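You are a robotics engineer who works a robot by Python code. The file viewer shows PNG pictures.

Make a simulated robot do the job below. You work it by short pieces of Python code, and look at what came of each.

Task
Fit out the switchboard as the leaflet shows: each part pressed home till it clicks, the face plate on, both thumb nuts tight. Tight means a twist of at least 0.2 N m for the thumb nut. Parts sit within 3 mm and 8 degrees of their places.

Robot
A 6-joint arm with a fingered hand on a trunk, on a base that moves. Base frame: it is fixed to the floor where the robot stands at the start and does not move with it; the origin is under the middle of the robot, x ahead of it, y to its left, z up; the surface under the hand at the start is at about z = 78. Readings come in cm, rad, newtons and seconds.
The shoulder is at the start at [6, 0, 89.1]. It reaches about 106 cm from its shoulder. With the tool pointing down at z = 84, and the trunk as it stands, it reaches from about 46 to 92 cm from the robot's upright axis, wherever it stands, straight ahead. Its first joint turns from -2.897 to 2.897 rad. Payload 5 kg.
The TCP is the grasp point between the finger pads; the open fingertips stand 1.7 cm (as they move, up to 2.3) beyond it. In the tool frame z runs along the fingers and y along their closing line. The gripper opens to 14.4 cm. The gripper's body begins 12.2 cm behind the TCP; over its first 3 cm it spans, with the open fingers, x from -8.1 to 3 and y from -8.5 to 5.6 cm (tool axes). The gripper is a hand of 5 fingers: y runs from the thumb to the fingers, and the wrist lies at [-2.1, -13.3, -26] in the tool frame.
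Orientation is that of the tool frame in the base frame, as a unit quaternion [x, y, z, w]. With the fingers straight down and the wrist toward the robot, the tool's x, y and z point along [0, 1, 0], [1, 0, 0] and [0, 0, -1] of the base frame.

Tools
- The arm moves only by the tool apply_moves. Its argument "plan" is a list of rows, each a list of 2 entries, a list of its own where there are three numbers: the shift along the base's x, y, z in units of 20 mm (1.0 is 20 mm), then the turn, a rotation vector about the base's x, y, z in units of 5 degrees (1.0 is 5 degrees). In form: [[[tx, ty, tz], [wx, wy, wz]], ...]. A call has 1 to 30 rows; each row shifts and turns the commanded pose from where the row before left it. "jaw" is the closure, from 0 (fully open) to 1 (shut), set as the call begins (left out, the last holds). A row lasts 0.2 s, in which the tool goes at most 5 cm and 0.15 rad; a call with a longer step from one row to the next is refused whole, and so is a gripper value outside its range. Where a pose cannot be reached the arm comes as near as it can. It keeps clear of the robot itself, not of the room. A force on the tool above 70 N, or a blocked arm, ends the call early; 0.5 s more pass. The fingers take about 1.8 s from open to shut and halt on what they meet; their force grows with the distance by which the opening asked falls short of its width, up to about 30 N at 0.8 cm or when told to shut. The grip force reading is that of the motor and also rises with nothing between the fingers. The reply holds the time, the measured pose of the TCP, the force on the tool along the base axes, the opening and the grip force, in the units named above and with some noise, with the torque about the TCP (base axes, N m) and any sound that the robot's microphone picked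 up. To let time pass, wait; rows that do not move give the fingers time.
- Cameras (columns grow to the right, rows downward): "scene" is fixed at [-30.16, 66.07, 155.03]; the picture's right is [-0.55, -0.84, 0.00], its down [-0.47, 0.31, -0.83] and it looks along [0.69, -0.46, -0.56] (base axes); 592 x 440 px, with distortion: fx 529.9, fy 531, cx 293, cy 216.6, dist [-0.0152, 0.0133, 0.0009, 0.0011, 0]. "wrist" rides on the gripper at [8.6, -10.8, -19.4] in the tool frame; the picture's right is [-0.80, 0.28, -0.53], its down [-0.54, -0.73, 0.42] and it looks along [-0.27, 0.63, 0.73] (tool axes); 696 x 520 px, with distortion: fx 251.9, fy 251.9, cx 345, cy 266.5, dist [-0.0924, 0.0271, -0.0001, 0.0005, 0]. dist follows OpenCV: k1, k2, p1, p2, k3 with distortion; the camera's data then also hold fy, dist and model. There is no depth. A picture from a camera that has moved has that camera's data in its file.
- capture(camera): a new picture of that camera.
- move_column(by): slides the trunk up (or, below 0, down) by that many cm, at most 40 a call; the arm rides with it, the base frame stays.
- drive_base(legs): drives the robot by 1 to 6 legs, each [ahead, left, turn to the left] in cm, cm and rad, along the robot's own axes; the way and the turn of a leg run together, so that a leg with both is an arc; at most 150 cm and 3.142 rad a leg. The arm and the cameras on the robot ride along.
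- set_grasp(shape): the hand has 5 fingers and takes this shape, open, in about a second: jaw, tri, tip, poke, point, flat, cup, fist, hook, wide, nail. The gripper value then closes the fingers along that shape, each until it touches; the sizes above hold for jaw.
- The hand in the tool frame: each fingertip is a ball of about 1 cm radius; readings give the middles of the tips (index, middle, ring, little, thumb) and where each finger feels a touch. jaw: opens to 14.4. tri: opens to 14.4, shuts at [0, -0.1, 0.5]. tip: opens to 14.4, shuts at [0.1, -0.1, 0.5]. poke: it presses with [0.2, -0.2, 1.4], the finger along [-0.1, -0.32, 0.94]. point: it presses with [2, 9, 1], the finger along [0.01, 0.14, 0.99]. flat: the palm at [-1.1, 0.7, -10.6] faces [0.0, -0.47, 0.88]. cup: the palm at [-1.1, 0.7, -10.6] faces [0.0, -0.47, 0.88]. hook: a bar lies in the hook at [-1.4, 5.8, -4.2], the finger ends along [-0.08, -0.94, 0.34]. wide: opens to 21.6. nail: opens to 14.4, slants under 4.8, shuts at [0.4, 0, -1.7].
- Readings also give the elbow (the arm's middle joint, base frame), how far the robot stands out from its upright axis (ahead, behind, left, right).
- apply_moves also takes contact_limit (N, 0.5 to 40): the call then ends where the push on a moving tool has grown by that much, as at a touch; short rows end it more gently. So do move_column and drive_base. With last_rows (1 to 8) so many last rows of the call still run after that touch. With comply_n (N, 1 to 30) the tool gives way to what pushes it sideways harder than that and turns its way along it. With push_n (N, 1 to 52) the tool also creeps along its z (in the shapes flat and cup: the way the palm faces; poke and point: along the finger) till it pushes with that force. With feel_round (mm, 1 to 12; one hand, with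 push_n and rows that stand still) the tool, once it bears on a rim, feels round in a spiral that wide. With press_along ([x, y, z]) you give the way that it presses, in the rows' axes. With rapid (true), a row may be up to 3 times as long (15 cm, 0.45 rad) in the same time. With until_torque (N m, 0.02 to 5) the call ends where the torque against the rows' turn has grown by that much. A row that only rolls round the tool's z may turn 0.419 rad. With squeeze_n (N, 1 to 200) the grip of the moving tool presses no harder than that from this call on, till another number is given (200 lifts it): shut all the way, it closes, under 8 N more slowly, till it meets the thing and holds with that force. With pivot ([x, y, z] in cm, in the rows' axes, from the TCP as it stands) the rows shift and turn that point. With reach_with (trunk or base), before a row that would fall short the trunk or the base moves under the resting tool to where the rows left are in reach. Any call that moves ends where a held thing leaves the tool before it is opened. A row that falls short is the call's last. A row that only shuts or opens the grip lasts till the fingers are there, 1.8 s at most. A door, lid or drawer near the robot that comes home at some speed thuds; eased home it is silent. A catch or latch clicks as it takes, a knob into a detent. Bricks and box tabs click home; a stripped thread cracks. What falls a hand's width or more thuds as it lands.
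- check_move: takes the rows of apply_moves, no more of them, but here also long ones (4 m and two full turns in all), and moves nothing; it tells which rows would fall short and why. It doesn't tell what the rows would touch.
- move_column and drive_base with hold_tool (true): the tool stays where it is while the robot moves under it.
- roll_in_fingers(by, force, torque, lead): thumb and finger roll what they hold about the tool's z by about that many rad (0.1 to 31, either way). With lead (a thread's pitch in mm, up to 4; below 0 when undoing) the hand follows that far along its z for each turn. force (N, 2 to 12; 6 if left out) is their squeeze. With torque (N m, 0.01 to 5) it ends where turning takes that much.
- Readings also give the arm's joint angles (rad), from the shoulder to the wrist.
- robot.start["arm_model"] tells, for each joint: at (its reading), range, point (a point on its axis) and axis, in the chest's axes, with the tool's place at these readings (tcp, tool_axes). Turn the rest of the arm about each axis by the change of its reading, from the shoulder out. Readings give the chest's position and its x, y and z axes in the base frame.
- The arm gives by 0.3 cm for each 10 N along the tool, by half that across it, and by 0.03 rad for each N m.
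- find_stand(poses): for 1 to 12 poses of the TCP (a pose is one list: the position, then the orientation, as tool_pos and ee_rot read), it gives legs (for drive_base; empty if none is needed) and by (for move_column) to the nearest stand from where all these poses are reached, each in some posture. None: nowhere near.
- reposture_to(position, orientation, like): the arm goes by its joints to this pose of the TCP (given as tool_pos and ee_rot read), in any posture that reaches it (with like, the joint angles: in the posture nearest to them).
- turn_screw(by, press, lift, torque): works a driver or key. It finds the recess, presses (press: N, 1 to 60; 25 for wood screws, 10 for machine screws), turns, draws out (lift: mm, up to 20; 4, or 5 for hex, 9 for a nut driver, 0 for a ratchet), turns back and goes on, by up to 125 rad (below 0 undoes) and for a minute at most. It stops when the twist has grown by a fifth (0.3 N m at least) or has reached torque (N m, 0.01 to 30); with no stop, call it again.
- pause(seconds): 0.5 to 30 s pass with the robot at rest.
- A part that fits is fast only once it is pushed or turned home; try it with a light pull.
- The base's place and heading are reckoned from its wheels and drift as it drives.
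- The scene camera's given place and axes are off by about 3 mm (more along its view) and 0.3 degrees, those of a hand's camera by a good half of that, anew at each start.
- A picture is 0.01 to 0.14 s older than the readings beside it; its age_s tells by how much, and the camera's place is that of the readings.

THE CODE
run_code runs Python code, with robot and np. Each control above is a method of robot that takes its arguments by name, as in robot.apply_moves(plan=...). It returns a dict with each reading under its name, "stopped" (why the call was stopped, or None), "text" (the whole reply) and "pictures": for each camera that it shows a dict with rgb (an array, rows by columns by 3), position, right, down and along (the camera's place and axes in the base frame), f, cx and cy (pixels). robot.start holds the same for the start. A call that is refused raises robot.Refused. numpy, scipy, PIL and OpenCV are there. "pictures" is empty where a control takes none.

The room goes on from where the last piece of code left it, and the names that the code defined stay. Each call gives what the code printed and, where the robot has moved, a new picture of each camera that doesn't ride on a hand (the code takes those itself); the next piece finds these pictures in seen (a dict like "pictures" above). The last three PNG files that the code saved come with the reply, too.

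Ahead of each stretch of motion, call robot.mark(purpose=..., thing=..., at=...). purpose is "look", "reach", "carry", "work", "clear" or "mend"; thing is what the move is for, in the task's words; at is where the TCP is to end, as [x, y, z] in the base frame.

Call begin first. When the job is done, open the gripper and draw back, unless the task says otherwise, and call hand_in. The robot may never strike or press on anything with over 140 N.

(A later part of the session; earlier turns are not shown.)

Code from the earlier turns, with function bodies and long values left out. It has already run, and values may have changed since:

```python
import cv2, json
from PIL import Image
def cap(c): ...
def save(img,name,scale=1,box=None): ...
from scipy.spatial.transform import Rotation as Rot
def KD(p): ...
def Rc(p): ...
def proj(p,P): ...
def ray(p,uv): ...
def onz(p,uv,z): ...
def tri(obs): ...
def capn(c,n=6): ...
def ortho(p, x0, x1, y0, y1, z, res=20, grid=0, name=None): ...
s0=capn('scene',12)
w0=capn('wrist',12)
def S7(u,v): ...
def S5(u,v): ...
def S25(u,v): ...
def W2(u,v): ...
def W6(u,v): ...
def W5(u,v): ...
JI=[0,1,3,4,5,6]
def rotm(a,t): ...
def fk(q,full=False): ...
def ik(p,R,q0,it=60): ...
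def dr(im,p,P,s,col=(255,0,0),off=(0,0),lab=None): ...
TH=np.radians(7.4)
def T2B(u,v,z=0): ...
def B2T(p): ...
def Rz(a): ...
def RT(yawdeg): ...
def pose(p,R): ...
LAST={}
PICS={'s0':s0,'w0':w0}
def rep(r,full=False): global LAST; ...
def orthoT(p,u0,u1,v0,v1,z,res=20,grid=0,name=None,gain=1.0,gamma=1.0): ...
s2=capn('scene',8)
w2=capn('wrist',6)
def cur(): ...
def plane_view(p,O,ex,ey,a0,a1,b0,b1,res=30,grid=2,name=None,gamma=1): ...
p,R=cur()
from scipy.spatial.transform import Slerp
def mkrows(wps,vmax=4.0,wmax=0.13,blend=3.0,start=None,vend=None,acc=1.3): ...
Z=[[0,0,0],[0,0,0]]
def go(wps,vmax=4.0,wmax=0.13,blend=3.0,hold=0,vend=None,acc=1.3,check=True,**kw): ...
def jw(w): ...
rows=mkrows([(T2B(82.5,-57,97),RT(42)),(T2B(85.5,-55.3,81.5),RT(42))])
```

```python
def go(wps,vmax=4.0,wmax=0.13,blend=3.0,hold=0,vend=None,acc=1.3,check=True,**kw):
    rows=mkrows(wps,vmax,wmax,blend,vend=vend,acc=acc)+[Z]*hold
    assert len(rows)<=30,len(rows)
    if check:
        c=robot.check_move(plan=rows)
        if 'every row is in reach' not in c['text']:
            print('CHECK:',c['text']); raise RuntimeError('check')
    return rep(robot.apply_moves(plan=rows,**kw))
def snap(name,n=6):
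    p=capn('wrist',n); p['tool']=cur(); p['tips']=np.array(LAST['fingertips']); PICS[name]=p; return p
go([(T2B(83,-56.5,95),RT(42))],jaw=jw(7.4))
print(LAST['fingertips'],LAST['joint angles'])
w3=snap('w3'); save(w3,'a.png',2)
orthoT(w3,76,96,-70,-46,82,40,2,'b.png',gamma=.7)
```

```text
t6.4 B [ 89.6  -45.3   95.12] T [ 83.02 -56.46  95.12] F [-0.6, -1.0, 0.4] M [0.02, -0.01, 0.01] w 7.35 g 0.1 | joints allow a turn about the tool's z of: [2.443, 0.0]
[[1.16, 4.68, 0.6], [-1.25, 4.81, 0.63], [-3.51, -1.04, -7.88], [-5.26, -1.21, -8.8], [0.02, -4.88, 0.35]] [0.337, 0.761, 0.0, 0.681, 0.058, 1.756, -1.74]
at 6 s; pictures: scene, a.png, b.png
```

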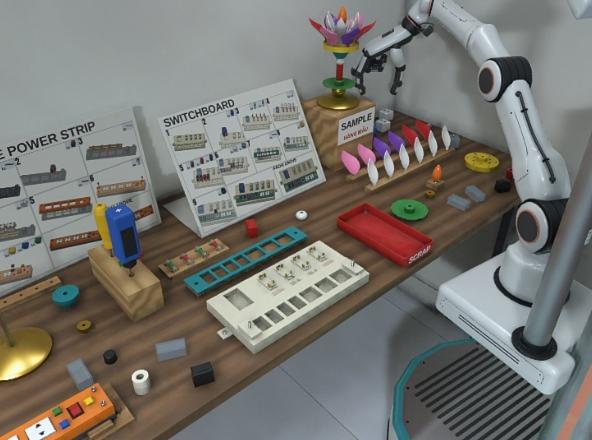

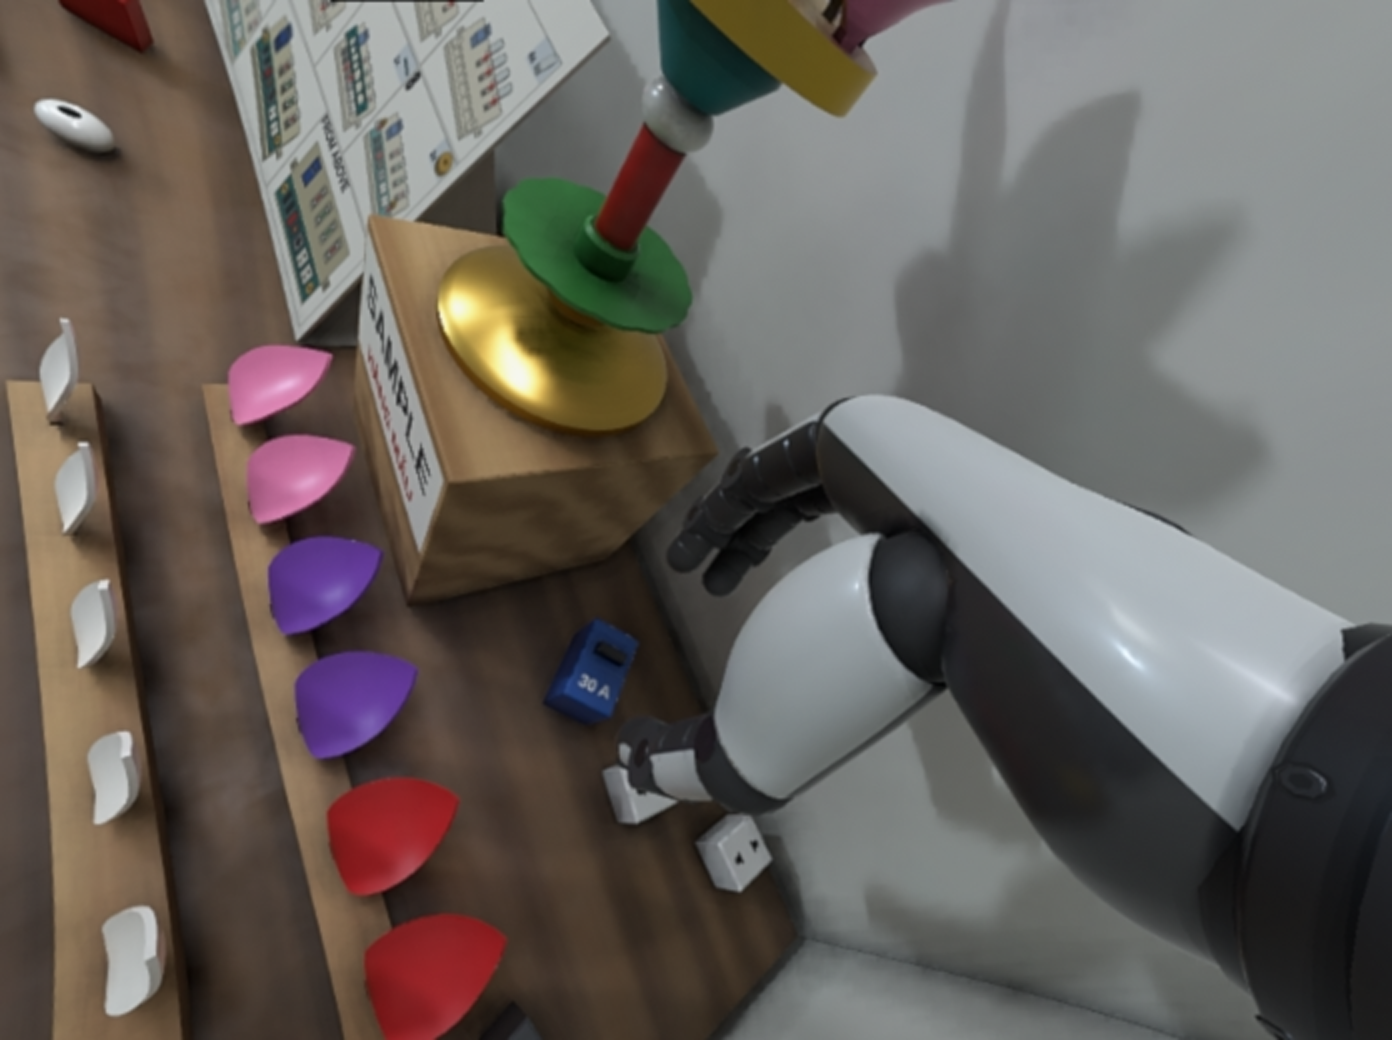

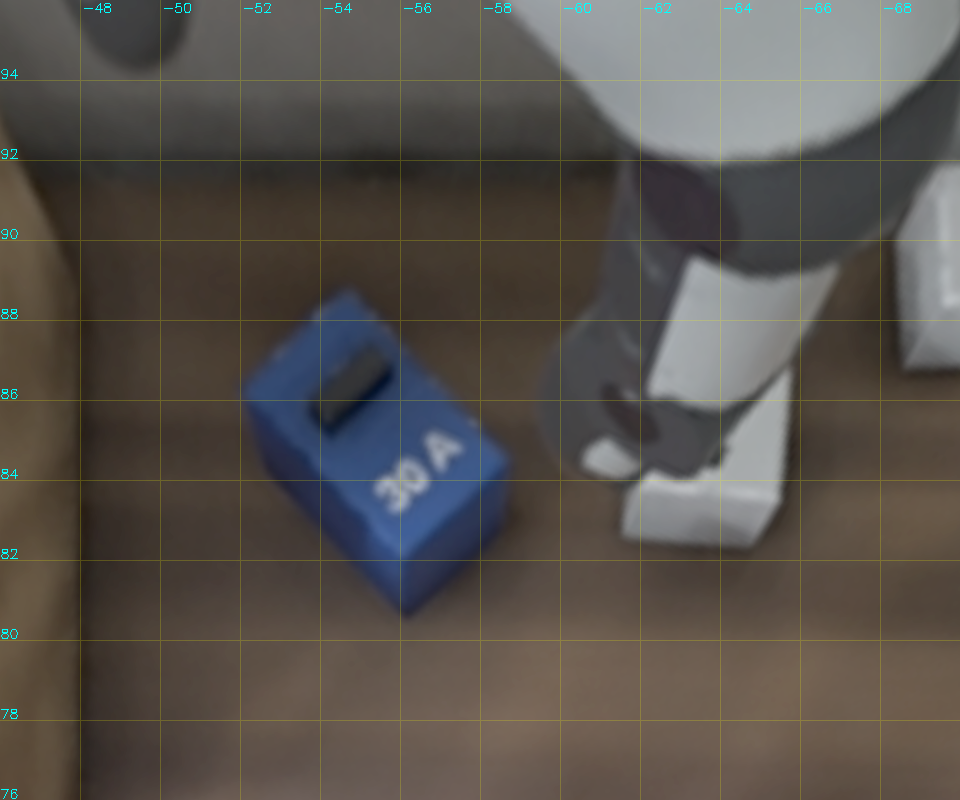

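```python
from scipy.optimize import least_squares
from scipy.ndimage import map_coordinates, gaussian_filter
def box_edges(c,R,d,cam,top_only=False,skip=()):
    """c: centre of the bottom face; R: axes; d=(len along x, along y, height). visible edges."""
    out=[]; h=np.array(d,float)
    def P(i,j,k): return c+R@np.array([i*h[0]/2,j*h[1]/2,k*h[2]])
    def vis(n,pt): return (R@np.array(n,float))@(cam-pt)/np.linalg.norm(cam-pt)>0.06
    for s in (-1,1):
        for k in (0,1):
            a,b=P(s,-1,k),P(s,1,k)
            out.append(('x%+d%s'%(s,'bt'[k]),a,b,vis((s,0,0),a) or vis((0,0,2*k-1),a)))
            a,b=P(-1,s,k),P(1,s,k)
            out.append(('y%+d%s'%(s,'bt'[k]),a,b,vis((0,s,0),a) or vis((0,0,2*k-1),a)))
        for t in (-1,1):
            a,b=P(s,t,0),P(s,t,1)
            out.append(('v%+d%+d'%(s,t),a,b,vis((s,0,0),a) or vis((0,t,0),a)))
    return [(n,a,b) for n,a,b,v in out if v and n not in skip and (not top_only or n.endswith('t'))]
def prep(p):
    if 'lin' not in p: p['lin']=p['rgb'].astype(np.float32)
    return p['lin']
def search(p,a,b,rng=2.5,margin=.15,thr=3,step=1.2,mask=None):
    uv=proj(p,[a,b]); L=np.linalg.norm(uv[1]-uv[0]); n=max(2,int(L*(1-2*margin)/step))
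    ts=np.linspace(margin,1-margin,n); P=a+ts[:,None]*(b-a); q=proj(p,P); q2=proj(p,P+1e-3*(b-a))
    t=q2-q; t/=np.linalg.norm(t,axis=1,keepdims=True)+1e-12; nr=np.c_[-t[:,1],t[:,0]]
    o=np.arange(-rng-.5,rng+.51,.125); im=prep(p); acc=0
    for dt in (-.8,0,.8):
        S=q[:,None,:]+o[None,:,None]*nr[:,None,:]+dt*t[:,None,:]
        acc=acc+np.stack([map_coordinates(p['spl'][k],[S[...,1],S[...,0]],order=3,prefilter=False,mode='nearest') for k in range(3)],-1)/3
    g=np.linalg.norm(acc[:,8:]-acc[:,:-8],axis=-1); oo=o[4:-4]
    i=np.argmax(g*np.exp(-.5*(oo/(rng*1.2))**2),1)
    # climb to the true local peak
    for k in range(len(i)):
        while i[k]+1<len(oo) and g[k,i[k]+1]>g[k,i[k]]: i[k]+=1
        while i[k]>0 and g[k,i[k]-1]>g[k,i[k]]: i[k]-=1
    gm=g[np.arange(len(i)),i]
    H,W=im.shape[:2]
    ok=(gm>thr)&(i>0)&(i<len(oo)-1)&(q[:,0]>3)&(q[:,0]<W-4)&(q[:,1]>3)&(q[:,1]<H-4)
    if mask is not None: ok&=mask(p,q)
    return ts[ok],(q+oo[i][:,None]*nr)[ok],nr[ok],gm[ok]
from scipy.ndimage import spline_filter
def fit(model,x0,pics,free=None,prior=None,rngs=(3,2,1.5,1.2),mask=None,verbose=True,thr=3,margin=.15):
    """model(x,p)-> list of (name,a,b)"""
    x=np.array(x0,float); free=list(range(len(x))) if free is None else list(free)
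    for p in pics:
        if 'spl' not in p: p['spl']=[spline_filter(prep(p)[...,k].astype(float)) for k in range(3)]
    for rng in rngs:
        obs=[]
        for p in pics:
            o={}
            for n,a,b in model(x,p):
                s=search(p,a,b,rng,mask=mask,thr=thr,margin=margin)
                if len(s[0]): o[n]=s
            obs.append(o)
        def res(y,named=False):
            xx=x.copy(); xx[free]=y; out=[]; nm=[]
            for k,(p,o) in enumerate(zip(pics,obs)):
                E={n:(a,b) for n,a,b in model(xx,p)}
                Ps=[];Q=[];N=[];Wt=[]
                for n,(ts,q,nr,g) in o.items():
                    a,b=E[n] if n in E else E0[k][n]
                    Ps.append(a+ts[:,None]*(b-a)); Q.append(q); N.append(nr); Wt.append(np.minimum(1,g/12)); nm+= [(k,n)]*len(ts)
                if not Ps: continue
                r=((proj(p,np.vstack(Ps))-np.vstack(Q))*np.vstack(N)).sum(1)
                out.append(r if named else r*np.concatenate(Wt))
            if named: return np.concatenate(out),nm
            if prior: out.append(np.array([(xx[i]-m)/s*.3 for i,(m,s) in prior.items()]))
            return np.concatenate(out)
        E0=[{n:(a,b) for n,a,b in model(x,p)} for p in pics]
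        sol=least_squares(res,x[free],loss='soft_l1',f_scale=.3,diff_step=None,x_scale=1.0)
        x[free]=sol.x
    r,nm=res(x[free],True)
    if verbose:
        print('fit',np.round(x,3).tolist(),'rms %.2f med %.2f n %d'%(np.sqrt(np.mean(r**2)),np.median(np.abs(r)),len(r)))
        if verbose>1:
            d={}
            for a,b in zip(nm,r): d.setdefault(a,[]).append(b)
            print({k:(round(float(np.median(v)),2),len(v)) for k,v in d.items()})
    return x
def overlay(p,edges,name=None,s=10,pad=14,gamma=.7,box=None,col=(255,255,0)):
    if box is None:
        uv=np.vstack([proj(p,[a,b]) for n,a,b in edges]); H,W=p['rgb'].shape[:2]
        box=(max(0,int(uv[:,0].min()-pad)),max(0,int(uv[:,1].min()-pad)),min(W,int(uv[:,0].max()+pad)),min(H,int(uv[:,1].max()+pad)))
    im=p['rgb'][box[1]:box[3],box[0]:box[2]]; im=(255*(im/255.)**gamma).astype(np.uint8)
    im=cv2.resize(im,None,fx=s,fy=s,interpolation=cv2.INTER_CUBIC); ov=im.copy()
    for n,a,b in edges:
        uv=proj(p,a+np.linspace(0,1,8)[:,None]*(b-a)); uv=((uv-box[:2]+.5)*s-.5)
        cv2.polylines(ov,[(uv*16).astype(np.int32)],False,col,1,cv2.LINE_AA,4)
    im=cv2.addWeighted(im,.4,ov,.6,0)
    if name: Image.fromarray(im).save(name)
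    return im
def hcat(ims,name):
    H=max(i.shape[0] for i in ims); Image.fromarray(np.hstack([np.pad(i,((0,H-i.shape[0]),(0,6),(0,0))) for i in ims])).save(name)
def mbox(x,p,**k): # u,v,z0,yaw,lu,lv,h
    return box_edges(T2B(x[0],x[1],x[2]),Rz(TH+np.radians(x[3])),x[4:7],p['position'],**k)
xb=fit(mbox,[85.4,-55.4,78.1,43,5.6,3.6,3.9],[w3],free=[0,1,3,4,5,6],verbose=2)
xb2=fit(mbox,xb,[w3,w2],verbose=2)
hcat([overlay(w3,mbox(xb,w3)),overlay(w2,mbox(xb,w2))],'a.png')
```

```text
fit [85.162, -55.383, 78.1, 42.922, 5.832, 3.613, 4.473] rms 0.23 med 0.10 n 132
{(0, 'x-1b'): (-0.03, 14), (0, 'x-1t'): (-0.03, 15), (0, 'y-1t'): (-0.03, 23), (0, 'v-1-1'): (-0.05, 6), (0, 'v-1+1'): (-0.07, 6), (0, 'y+1b'): (0.08, 22), (0, 'x+1t'): (-0.06, 14), (0, 'y+1t'): (-0.05, 24), (0, 'v+1+1'): (0.02, 8)}
fit [85.178, -55.374, 78.132, 43.076, 5.845, 3.617, 4.417] rms 0.27 med 0.16 n 206
{(0, 'x-1b'): (0.08, 14), (0, 'x-1t'): (0.09, 15), (0, 'y-1t'): (-0.06, 23), (0, 'v-1-1'): (-0.07, 6), (0, 'v-1+1'): (-0.05, 5), (0, 'y+1b'): (0.09, 22), (0, 'x+1t'): (0.02, 14), (0, 'y+1t'): (-0.04, 24), (0, 'v+1+1'): (-0.04, 8), (1, 'x-1b'): (-0.3, 7), (1, 'x-1t'): (-0.42, 7), (1, 'y-1t'): (-0.0, 12), (1, 'v-1-1'): (0.56, 4), (1, 'v-1+1'): (-0.06, 5), (1, 'y+1b'): (-0.06, 13), (1, 'x+1t'): (-0.42, 7), (1, 'y+1t'): (0.2, 14), (1, 'v+1+1'): (-0.06, 6)}
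at 6 s; pictures: a.png
```

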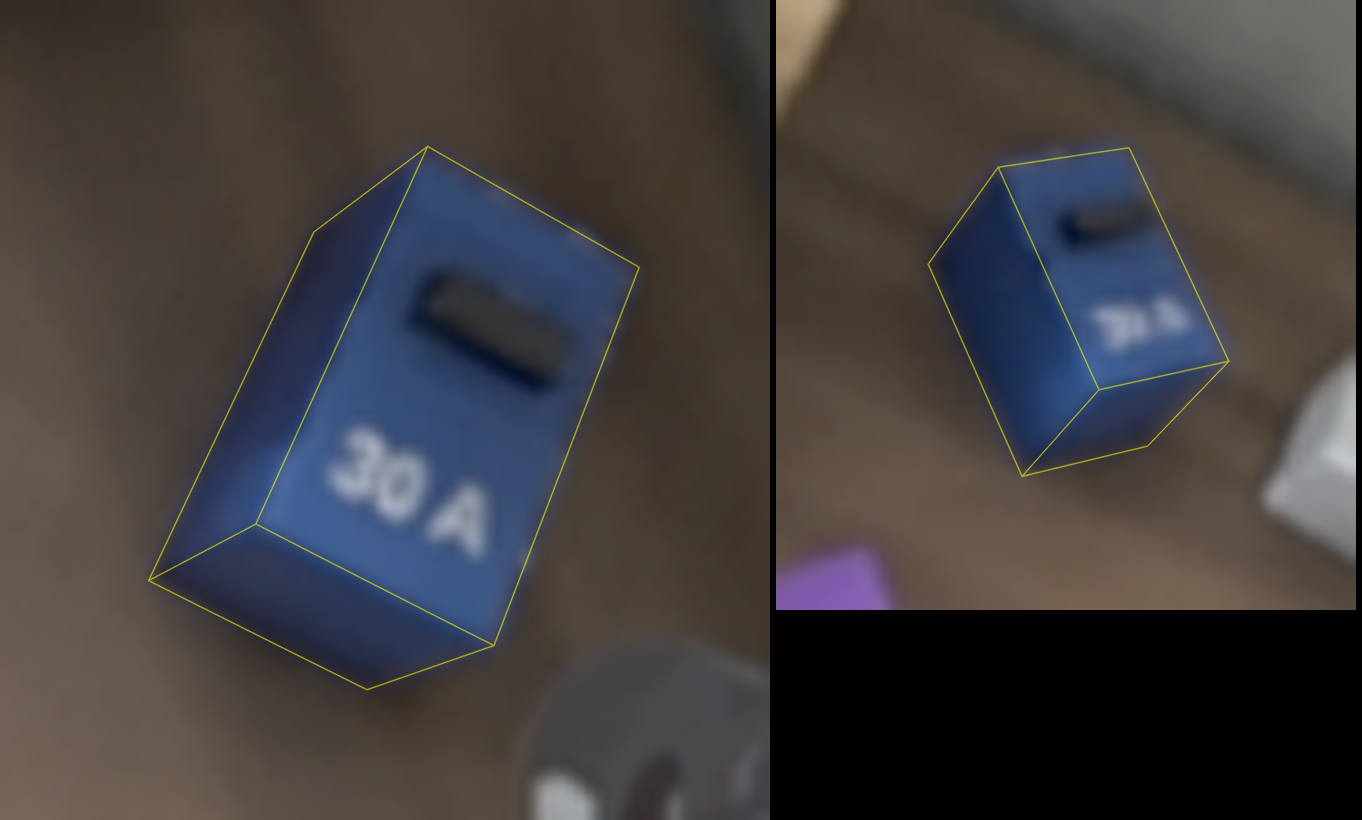

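```python
EX,EY,EZ=np.eye(3)
def Rx(d): return rotm(EX,np.radians(d))
def Ry(d): return rotm(EY,np.radians(d))
TIPC=np.array([0,-.07,.48])
Rg=RT(43)@Ry(-6)@Rx(-5)
pg=T2B(85.17,-55.38,82.53-1.0)-Rg@TIPC
go([(pg+[0,0,6]+T2B(-.6,-.3),Rg),(pg,Rg)],vmax=2,contact_limit=4)
print(LAST['fingertips'])
w4=snap('w4'); 
xb3=fit(mbox,xb2,[w4],free=[0,1,3],verbose=2)
hcat([overlay(w4,mbox(xb2,w4),s=7,pad=30)],'a.png'); save(w4,'b.png',1.5)
```

```text
t12.4 B [ 91.53 -44.07  81.86] T [ 85.09 -55.49  81.86] F [-0.4, -0.5, -1.0] M [0.03, 0.01, 0.02] w 7.35 g 0.1 | joints allow a turn about the tool's z of: [0.873, -0.524]
[[1.16, 4.68, 0.6], [-1.25, 4.81, 0.63], [-3.51, -1.04, -7.88], [-5.26, -1.21, -8.8], [0.02, -4.88, 0.35]]
fit [85.083, -55.468, 78.132, 43.742, 5.845, 3.617, 4.417] rms 0.40 med 0.15 n 182
{(0, 'x-1b'): (0.01, 13), (0, 'x-1t'): (0.07, 22), (0, 'y-1t'): (-0.14, 29), (0, 'v-1-1'): (1.16, 7), (0, 'v-1+1'): (0.12, 16), (0, 'y+1b'): (-0.13, 30), (0, 'x+1t'): (0.15, 18), (0, 'y+1t'): (0.0, 30), (0, 'v+1+1'): (0.03, 17)}
at 12 s; pictures: scene, a.png, b.png
```

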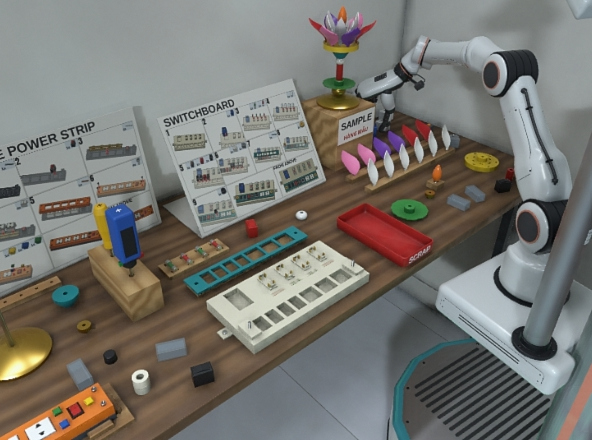

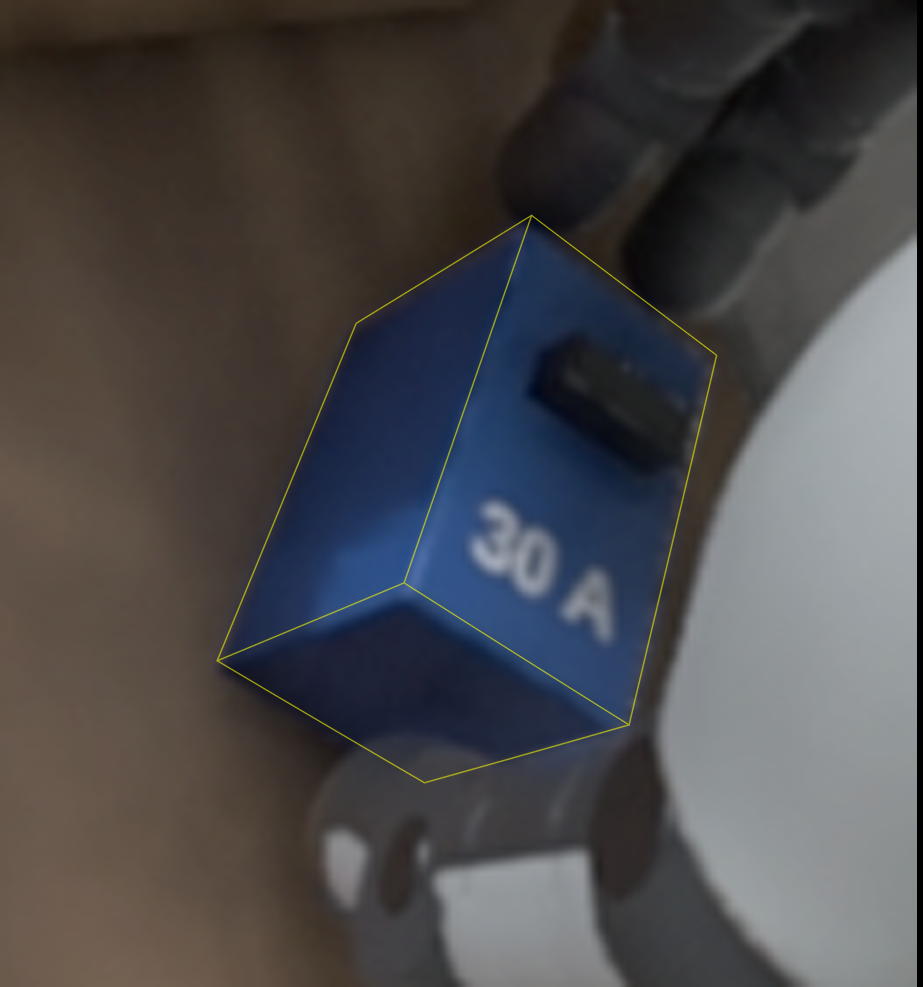

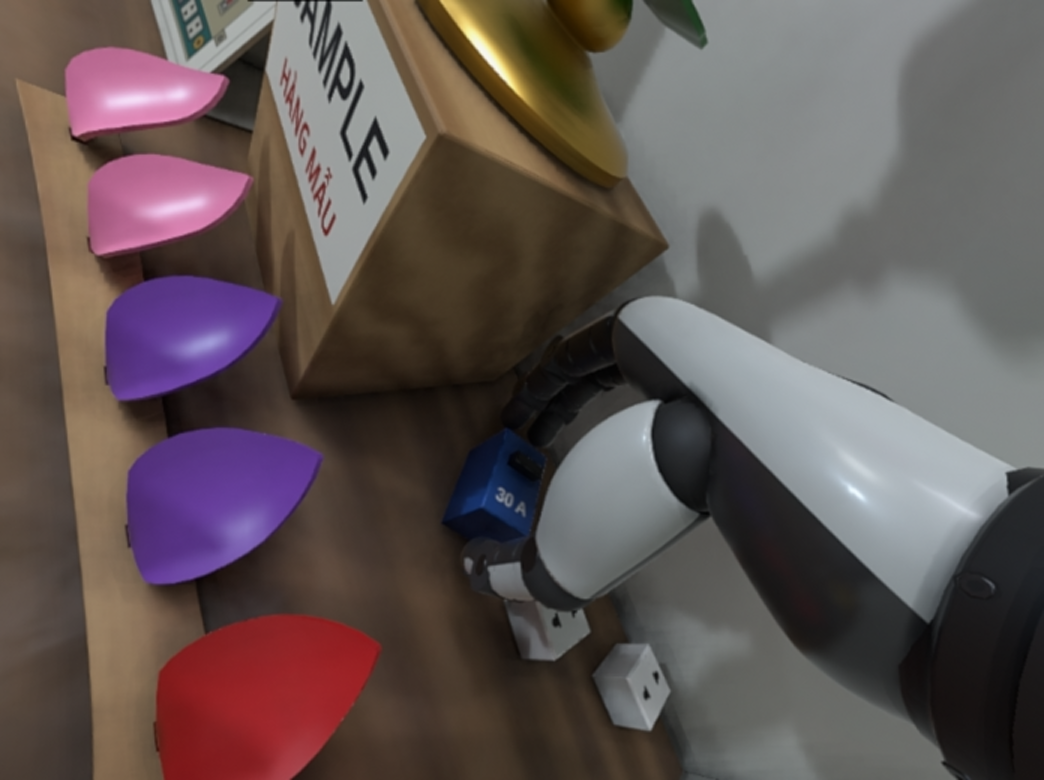

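```python
r=rep(robot.apply_moves(plan=[Z],jaw=1.0,squeeze_n=20),True)
w5=snap('w5')
xb4=fit(mbox,xb3,[w5],free=[0,1,3],verbose=2)
hcat([overlay(w5,mbox(xb4,w5),s=7,pad=30)],'a.png')
```

```text
clock: 13.7
tool_pos: [91.55, -44.03, 81.86]
ee_rot: [0.336, 0.94, 0.02, 0.062]
wrist_force: [-0.6, -0.5, -0.4]
mean force: [-0.03, -0.08, 0.07]
moment: [0.0, 0.01, 0.03]
width: 5.24
grip_force: 19.6
shape: tri
fingertips: [[1.16, 3.5, 0.62], [-1.21, 3.49, 0.59], [-3.43, -0.95, -8.17], [-5.12, -1.06, -9.02], [0.18, -3.86, 0.34]]
touch: [[1.15, 2.79, 0.54], [-1.18, 2.85, 0.43], -, -, [0.06, -3.01, 0.45]]
joint angles: [0.325, 0.682, 0.0, 1.155, 0.41, 1.237, -1.888]
elbow: [42.75, -42.35, 114.27]
joints allow a turn about the tool's z of: [0.873, -0.524]
trunk travel left (down, up): [-30.0, 29.0]
robot x, y, heading: [12.96, -34.33, -0.003]
stands out: [86.1, 31.9, 31.9, 31.9]
chest position: [12.93, -34.44, 89.11]
chest axes: [[1.0, -0.0021, -0.0016], [0.0021, 1.0, 0.0001], [0.0016, -0.0001, 1.0]]
fit [85.101, -55.432, 78.132, 43.658, 5.845, 3.617, 4.417] rms 0.38 med 0.20 n 191
{(0, 'x-1b'): (-0.05, 20), (0, 'x-1t'): (0.07, 21), (0, 'y-1t'): (0.15, 28), (0, 'v-1-1'): (0.45, 8), (0, 'v-1+1'): (0.05, 16), (0, 'y+1b'): (-0.15, 30), (0, 'x+1t'): (0.34, 19), (0, 'y+1t'): (0.09, 32), (0, 'v+1+1'): (-0.02, 17)}
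at 14 s; pictures: scene, a.png
```

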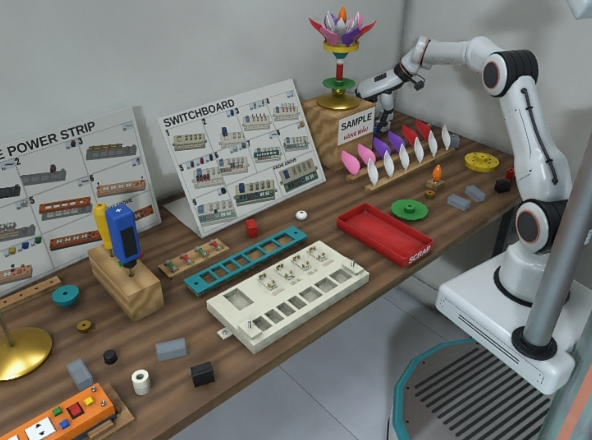

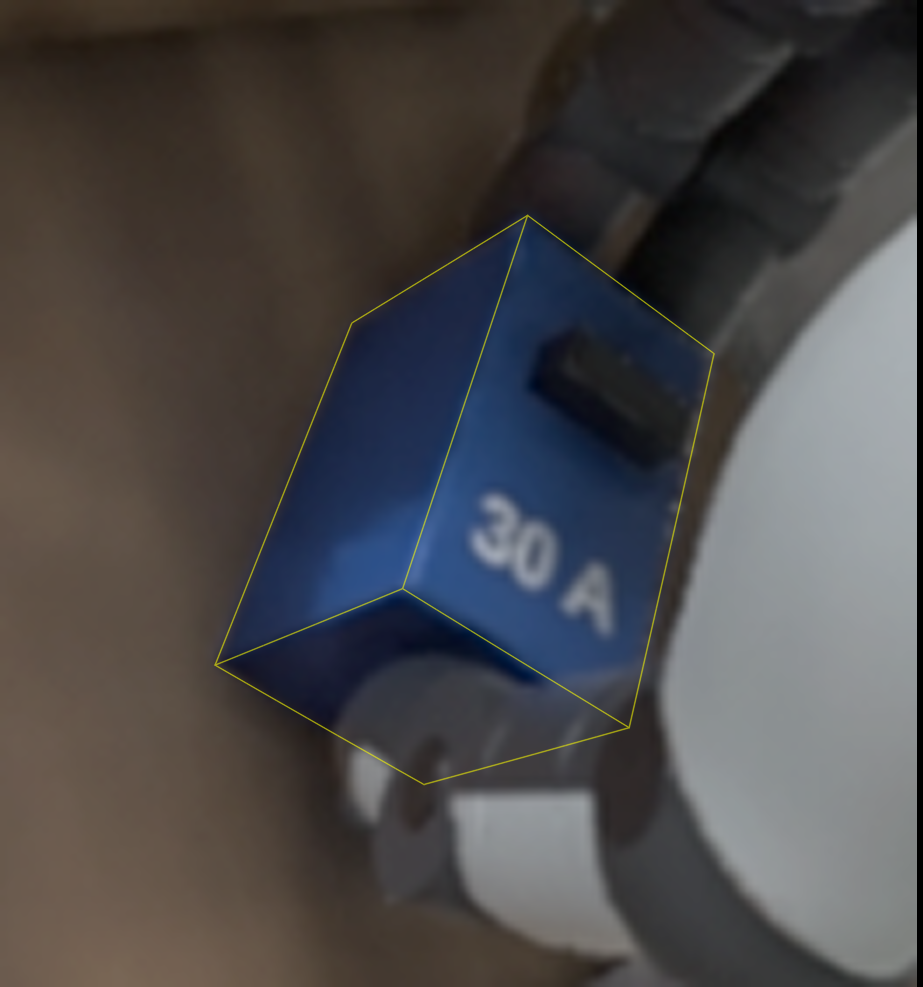

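```python
p,R=cur()
def to_tool(c,Ro,tool=None):
    p,R=cur() if tool is None else tool
    return R.T@(c-p),R.T@Ro
HELD=to_tool(T2B(xb4[0],xb4[1],xb4[2]),Rz(TH+np.radians(xb4[3])))
print(HELD)
orthoT(s0,32,70,-4,36,80.6,30,2,'a.png')
orthoT(w0,32,70,-4,36,80.6,30,2,'b.png')
```

```text
(array([ 0.41, -0.29,  3.69]), array([[ 0.01,  0.99, -0.1 ],
       [ 1.  , -0.  ,  0.08],
       [ 0.08, -0.1 , -0.99]]))
at 14 s; pictures: a.png, b.png
```

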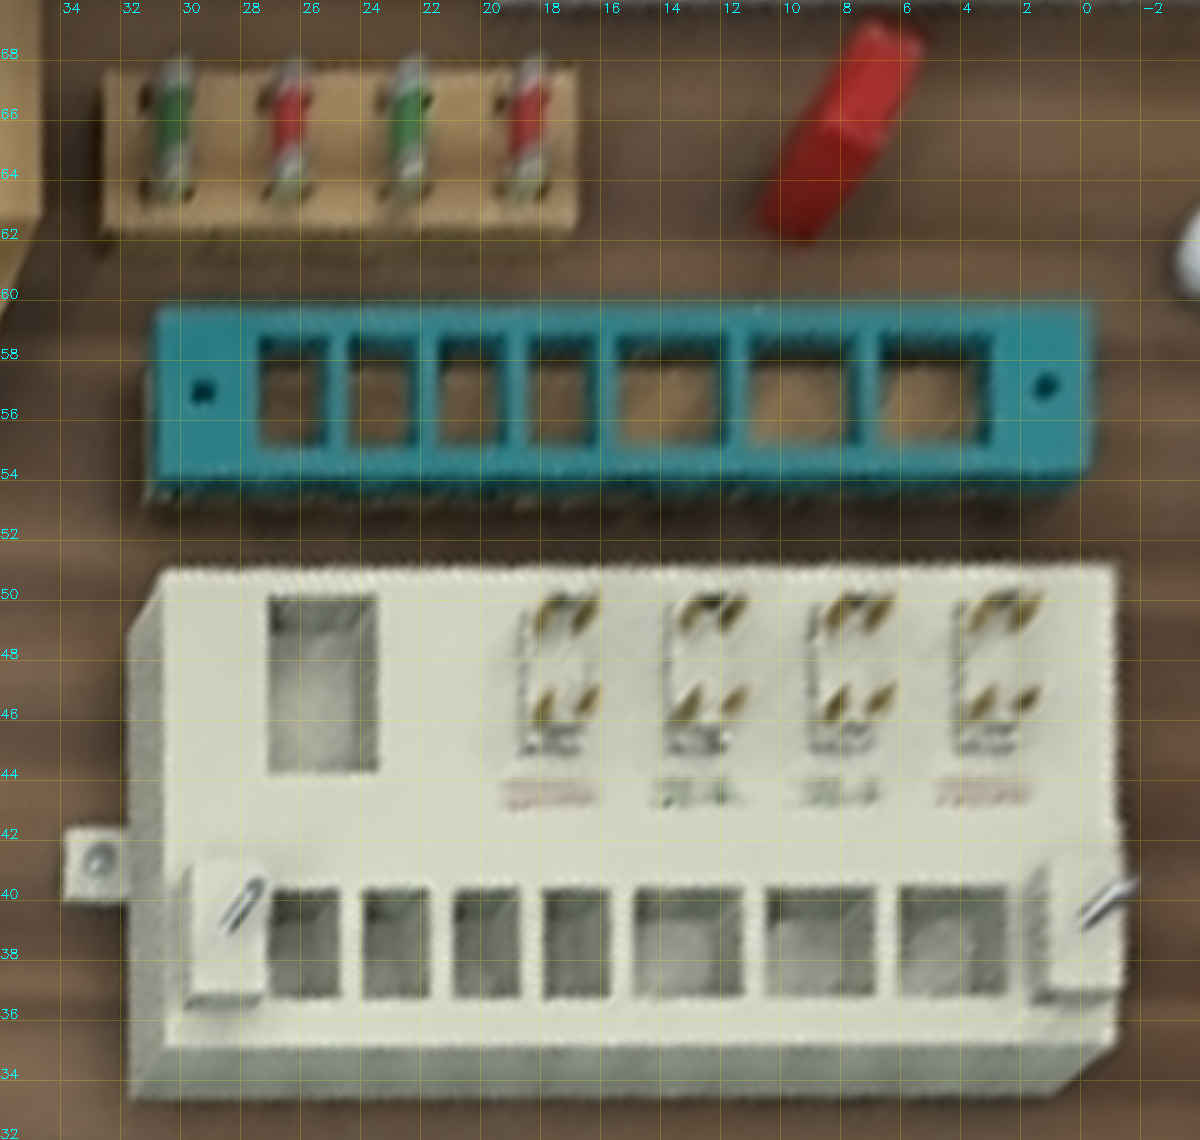

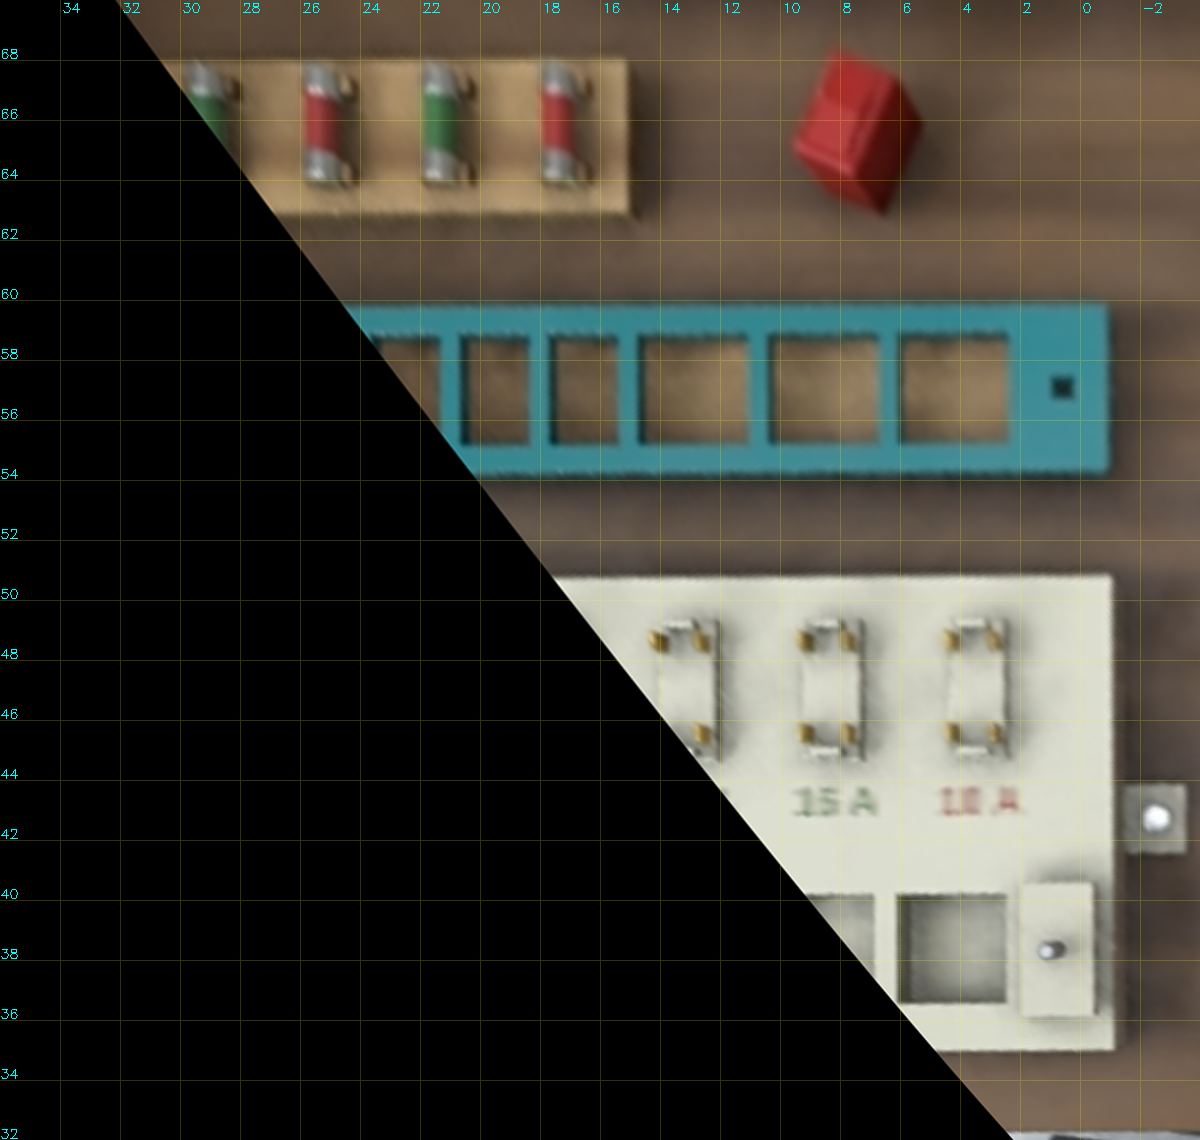

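```python
def tool_for(c,Ro,held=None):
    t,Rr=HELD if held is None else held
    R=Ro@Rr.T; return c-R@t,R
def RB(yaw=0): return Rz(TH+np.radians(yaw))
pt,Rt=tool_for(T2B(47.1,25.2,78.6),RB())
robot.mark(purpose='carry',thing='breaker',at=pt.tolist())
p,R=cur()
go([(p+[0,0,7]+T2B(-1,-.4),R),(T2B(78,-57,97),R),(T2B(60,-45,99),RT(25)),(T2B(47,-2,94),Rt)],vmax=4.8,blend=6)
print(LAST['touch'],LAST['joint angles'])
w6=snap('w6'); save(w6,'a.png',2)
```

```text
CHECK: would fall short: row 14, 15, 16, 17, 18, 19, 20, 21 (row 14: the arm would meet the robot's body; short by 4.5 cm and 0.052 rad; another posture of the arm reaches the last pose; with reach_with the robot looks for a place from which the rows are in reach)
fingertips at the last pose, as now bent (base frame): [[50.3, 5.7, 93.7], [50.7, 3.4, 94.0], [45.5, 1.3, 102.5], [45.5, -0.2, 103.5], [43.1, 3.7, 93.4]]
Traceback (most recent call last):
  File "code17", line 9, in <module>
    go([(p+[0,0,7]+T2B(-1,-.4),R),(T2B(78,-57,97),R),(T2B(60,-45,99),RT(25)),(T2B(47,-2,94),Rt)],vmax=4.8,blend=6)
    ~~^^^^^^^^^^^^^^^^^^^^^^^^^^^^^^^^^^^^^^^^^^^^^^^^^^^^^^^^^^^^^^^^^^^^^^^^^^^^^^^^^^^^^^^^^^^^^^^^^^^^^^^^^^^^
  File "code12", line 8, in go
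    print('CHECK:',c['text']); raise RuntimeError('check')
                               ^^^^^^^^^^^^^^^^^^^^^^^^^^^
RuntimeError: check
at 14 s; pictures: scene
```

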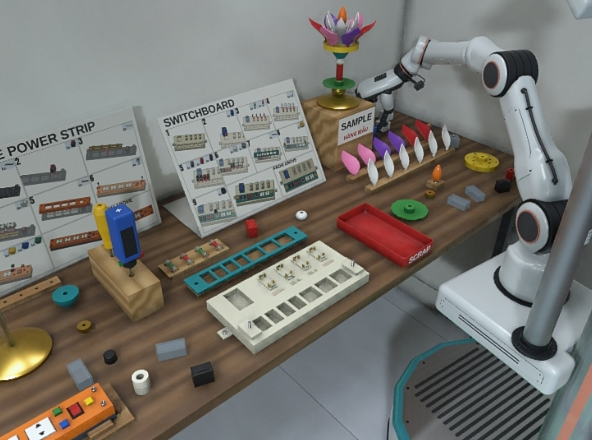

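```python
def chestT():
    return np.array(LAST['chest position']),np.array(LAST['chest axes']).T
def sim(rows,q0=None,chest=None,show=True):
    p,R=cur(); q=np.array(LAST['joint angles']) if q0 is None else q0; c,Cr=chestT() if chest is None else chest
    out=[]
    for i,(t,w) in enumerate(rows):
        p=p+2*np.array(t); R=Rot.from_rotvec(np.radians(5*np.array(w))).as_matrix()@R
        q,e=ik(Cr.T@(p-c),Cr.T@R,q); pts=fk(q,True)[2]; out.append(q)
        if show: print(i+1,B2T(p).round(0),q[JI].round(2),'e%.1f'%e,'elbow',pts[3].round(0),'wrist',pts[5].round(0))
    return np.array(out)
p,R=cur()
rows=mkrows([(p+[0,0,7]+T2B(-1,-.4),R),(T2B(78,-57,97),R),(T2B(60,-45,99),RT(25)),(T2B(47,-2,94),Rt)],4.8,.13,6)
sim(rows)
def chk(wps,**k):
    rows=mkrows(wps,**k); t=robot.check_move(plan=rows)['text'].split('\n')[0]; print(len(rows),t); return rows
chk([(p+[0,0,7]+T2B(-1,-.4),R),(T2B(78,-57,97),R),(T2B(66,-45,97),RT(25)),(T2B(60,-10,94),Rt),(T2B(50,18,90),Rt),(pt,Rt)],vmax=4.8,blend=6);
```

```text
1 [ 85. -56.  83.] [ 0.33  0.67  1.14  0.39  1.26 -1.88] e0.0 elbow [30. -8. 25.] wrist [ 68. -21.  19.]
2 [ 85. -56.  86.] [ 0.33  0.65  1.12  0.36  1.31 -1.86] e0.0 elbow [29. -8. 26.] wrist [ 68. -21.  22.]
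3 [ 84. -56.  89.] [ 0.34  0.62  1.09  0.32  1.37 -1.85] e0.0 elbow [28. -8. 27.] wrist [ 67. -22.  25.]
4 [ 81. -56.  93.] [ 0.37  0.54  1.11  0.29  1.44 -1.86] e0.0 elbow [26. -8. 28.] wrist [ 65. -22.  29.]
5 [ 78. -56.  96.] [ 0.39  0.45  1.17  0.27  1.49 -1.88] e0.0 elbow [24. -7. 30.] wrist [ 62. -23.  32.]
6 [ 75. -55.  97.] [ 0.39  0.32  1.32  0.26  1.45 -1.81] e0.0 elbow [20. -6. 32.] wrist [ 58. -21.  33.]
7 [ 71. -52.  98.] [ 0.37  0.18  1.49  0.26  1.39 -1.71] e0.0 elbow [15. -4. 34.] wrist [ 54. -19.  34.]
8 [ 67. -50.  98.] [ 0.35  0.04  1.64  0.25  1.34 -1.61] e0.0 elbow [11. -2. 35.] wrist [ 50. -16.  35.]
9 [ 63. -47.  99.] [ 0.32 -0.09  1.76  0.22  1.3  -1.49] e0.0 elbow [ 7. -0. 36.] wrist [ 46. -13.  35.]
10 [ 60. -44.  99.] [ 0.27 -0.21  1.87  0.18  1.26 -1.34] e0.0 elbow [ 3.  1. 35.] wrist [ 42. -10.  36.]
11 [ 58. -40.  98.] [ 0.17 -0.32  1.98  0.14  1.17 -1.16] e0.0 elbow [-1.  1. 35.] wrist [39. -6. 35.]
12 [ 57. -35.  98.] [ 0.03 -0.41  2.06  0.06  1.07 -0.92] e0.0 elbow [-5.  0. 34.] wrist [37. -1. 35.]
13 [ 56. -31.  97.] [-0.15 -0.47  2.12 -0.07  0.99 -0.63] e0.0 elbow [-7. -2. 33.] wrist [34.  4. 34.]
14 [ 54. -27.  97.] [-0.34 -0.51  2.16 -0.27  0.95 -0.3 ] e0.0 elbow [-7. -5. 33.] wrist [32.  9. 34.]
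15 [ 53. -22.  96.] [-0.54 -0.51  2.18 -0.5   0.97  0.03] e0.0 elbow [-6. -7. 33.] wrist [29. 14. 33.]
16 [ 52. -18.  96.] [-0.74 -0.48  2.17 -0.71  1.03  0.33] e0.0 elbow [-4. -9. 33.] wrist [27. 19. 32.]
17 [ 50. -14.  95.] [-0.91 -0.42  2.14 -0.89  1.12  0.57] e0.0 elbow [-1. -9. 34.] wrist [25. 24. 32.]
18 [49. -9. 95.] [-1.06 -0.33  2.09 -1.01  1.22  0.74] e0.0 elbow [ 2. -7. 35.] wrist [22. 29. 31.]
19 [48. -6. 94.] [-1.16 -0.25  2.03 -1.09  1.31  0.85] e0.0 elbow [ 4. -4. 35.] wrist [20. 33. 30.]
20 [47. -3. 94.] [-1.22 -0.19  1.98 -1.13  1.36  0.91] e0.0 elbow [ 5. -3. 36.] wrist [19. 36. 30.]
21 [47. -2. 94.] [-1.25 -0.15  1.96 -1.15  1.39  0.93] e0.0 elbow [ 5. -1. 36.] wrist [19. 37. 30.]
26 every row is in reach
at 14 s; pictures: scene
```

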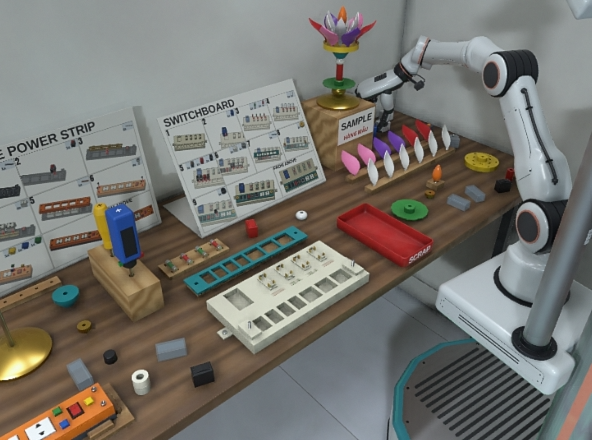

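```python
p,R=cur()
go([(p+[0,0,7]+T2B(-1,-.4),R),(T2B(78,-57,97),R),(T2B(66,-45,97),RT(25)),(T2B(60,-10,95),Rt),(T2B(55.5,2,94),Rt)],vmax=4.8,blend=6)
print(LAST['touch'],LAST['joint angles'])
w6=snap('w6'); save(w6,'a.png',2)
```

```text
t18.7 B [54.71  9.22 94.05] T [55.44  2.1  94.05] F [0.1, 0.0, -1.2] M [-0.01, 0.03, 0.01] w 5.24 g 20.4 | touch: [[1.21, 2.83, 0.47], [-1.24, 2.85, 0.43], -, -, [-0.03, -2.97, 0.54]] ; joints allow a turn about the tool's z of: [1.396, -2.618]
[[1.21, 2.83, 0.47], [-1.24, 2.85, 0.43], None, None, [-0.03, -2.97, 0.54]] [-1.114, 0.056, 0.0, 1.733, -1.094, 1.292, 0.852]
at 19 s; pictures: scene, a.png
```

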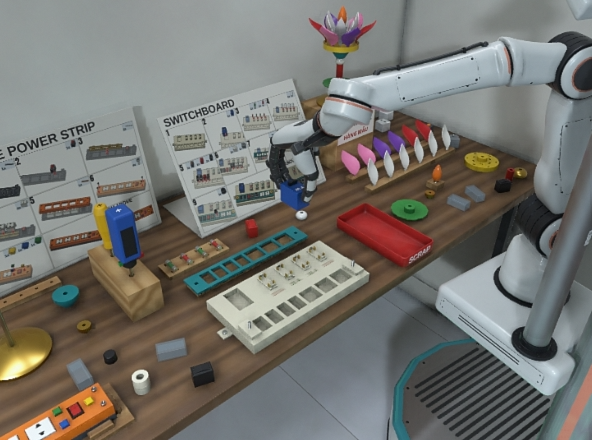

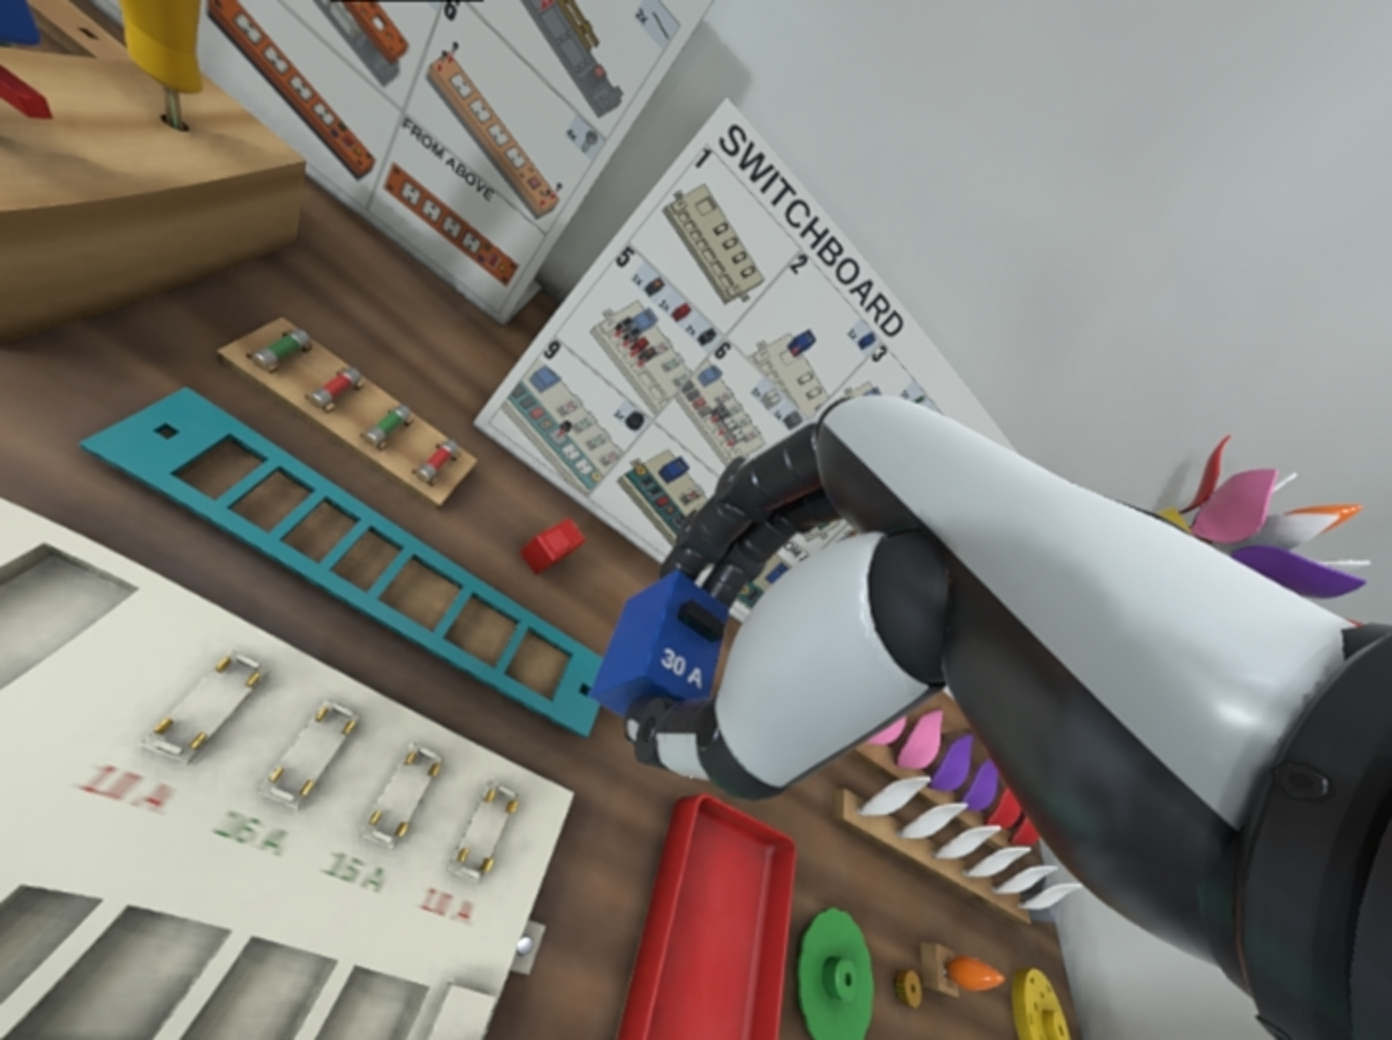

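```python
pt,Rt=tool_for(T2B(47.1,25.2,85.0),RB())
go([(pt+T2B(.8,-4,2),Rt),(pt,Rt)],vmax=4,blend=3)
w7=snap('w7'); save(w7,'a.png',2)
orthoT(w7,32,62,-4,36,80.6,30,2,'b.png')
orthoT(w6,32,70,-4,36,80.6,30,2,'c.png')
```

```text
t20.9 B [43.48 30.95 88.76] T [47.1  25.09 88.76] F [-0.1, 0.1, -0.9] M [0.01, 0.05, 0.01] w 5.07 g 19.6 | touch: [[1.18, 2.79, 0.52], [-1.22, 2.82, 0.57], -, -, [-0.02, -3.01, 0.57]] ; joints allow a turn about the tool's z of: [0.524, -2.443]
at 21 s; pictures: scene, a.png, b.png, c.png
```

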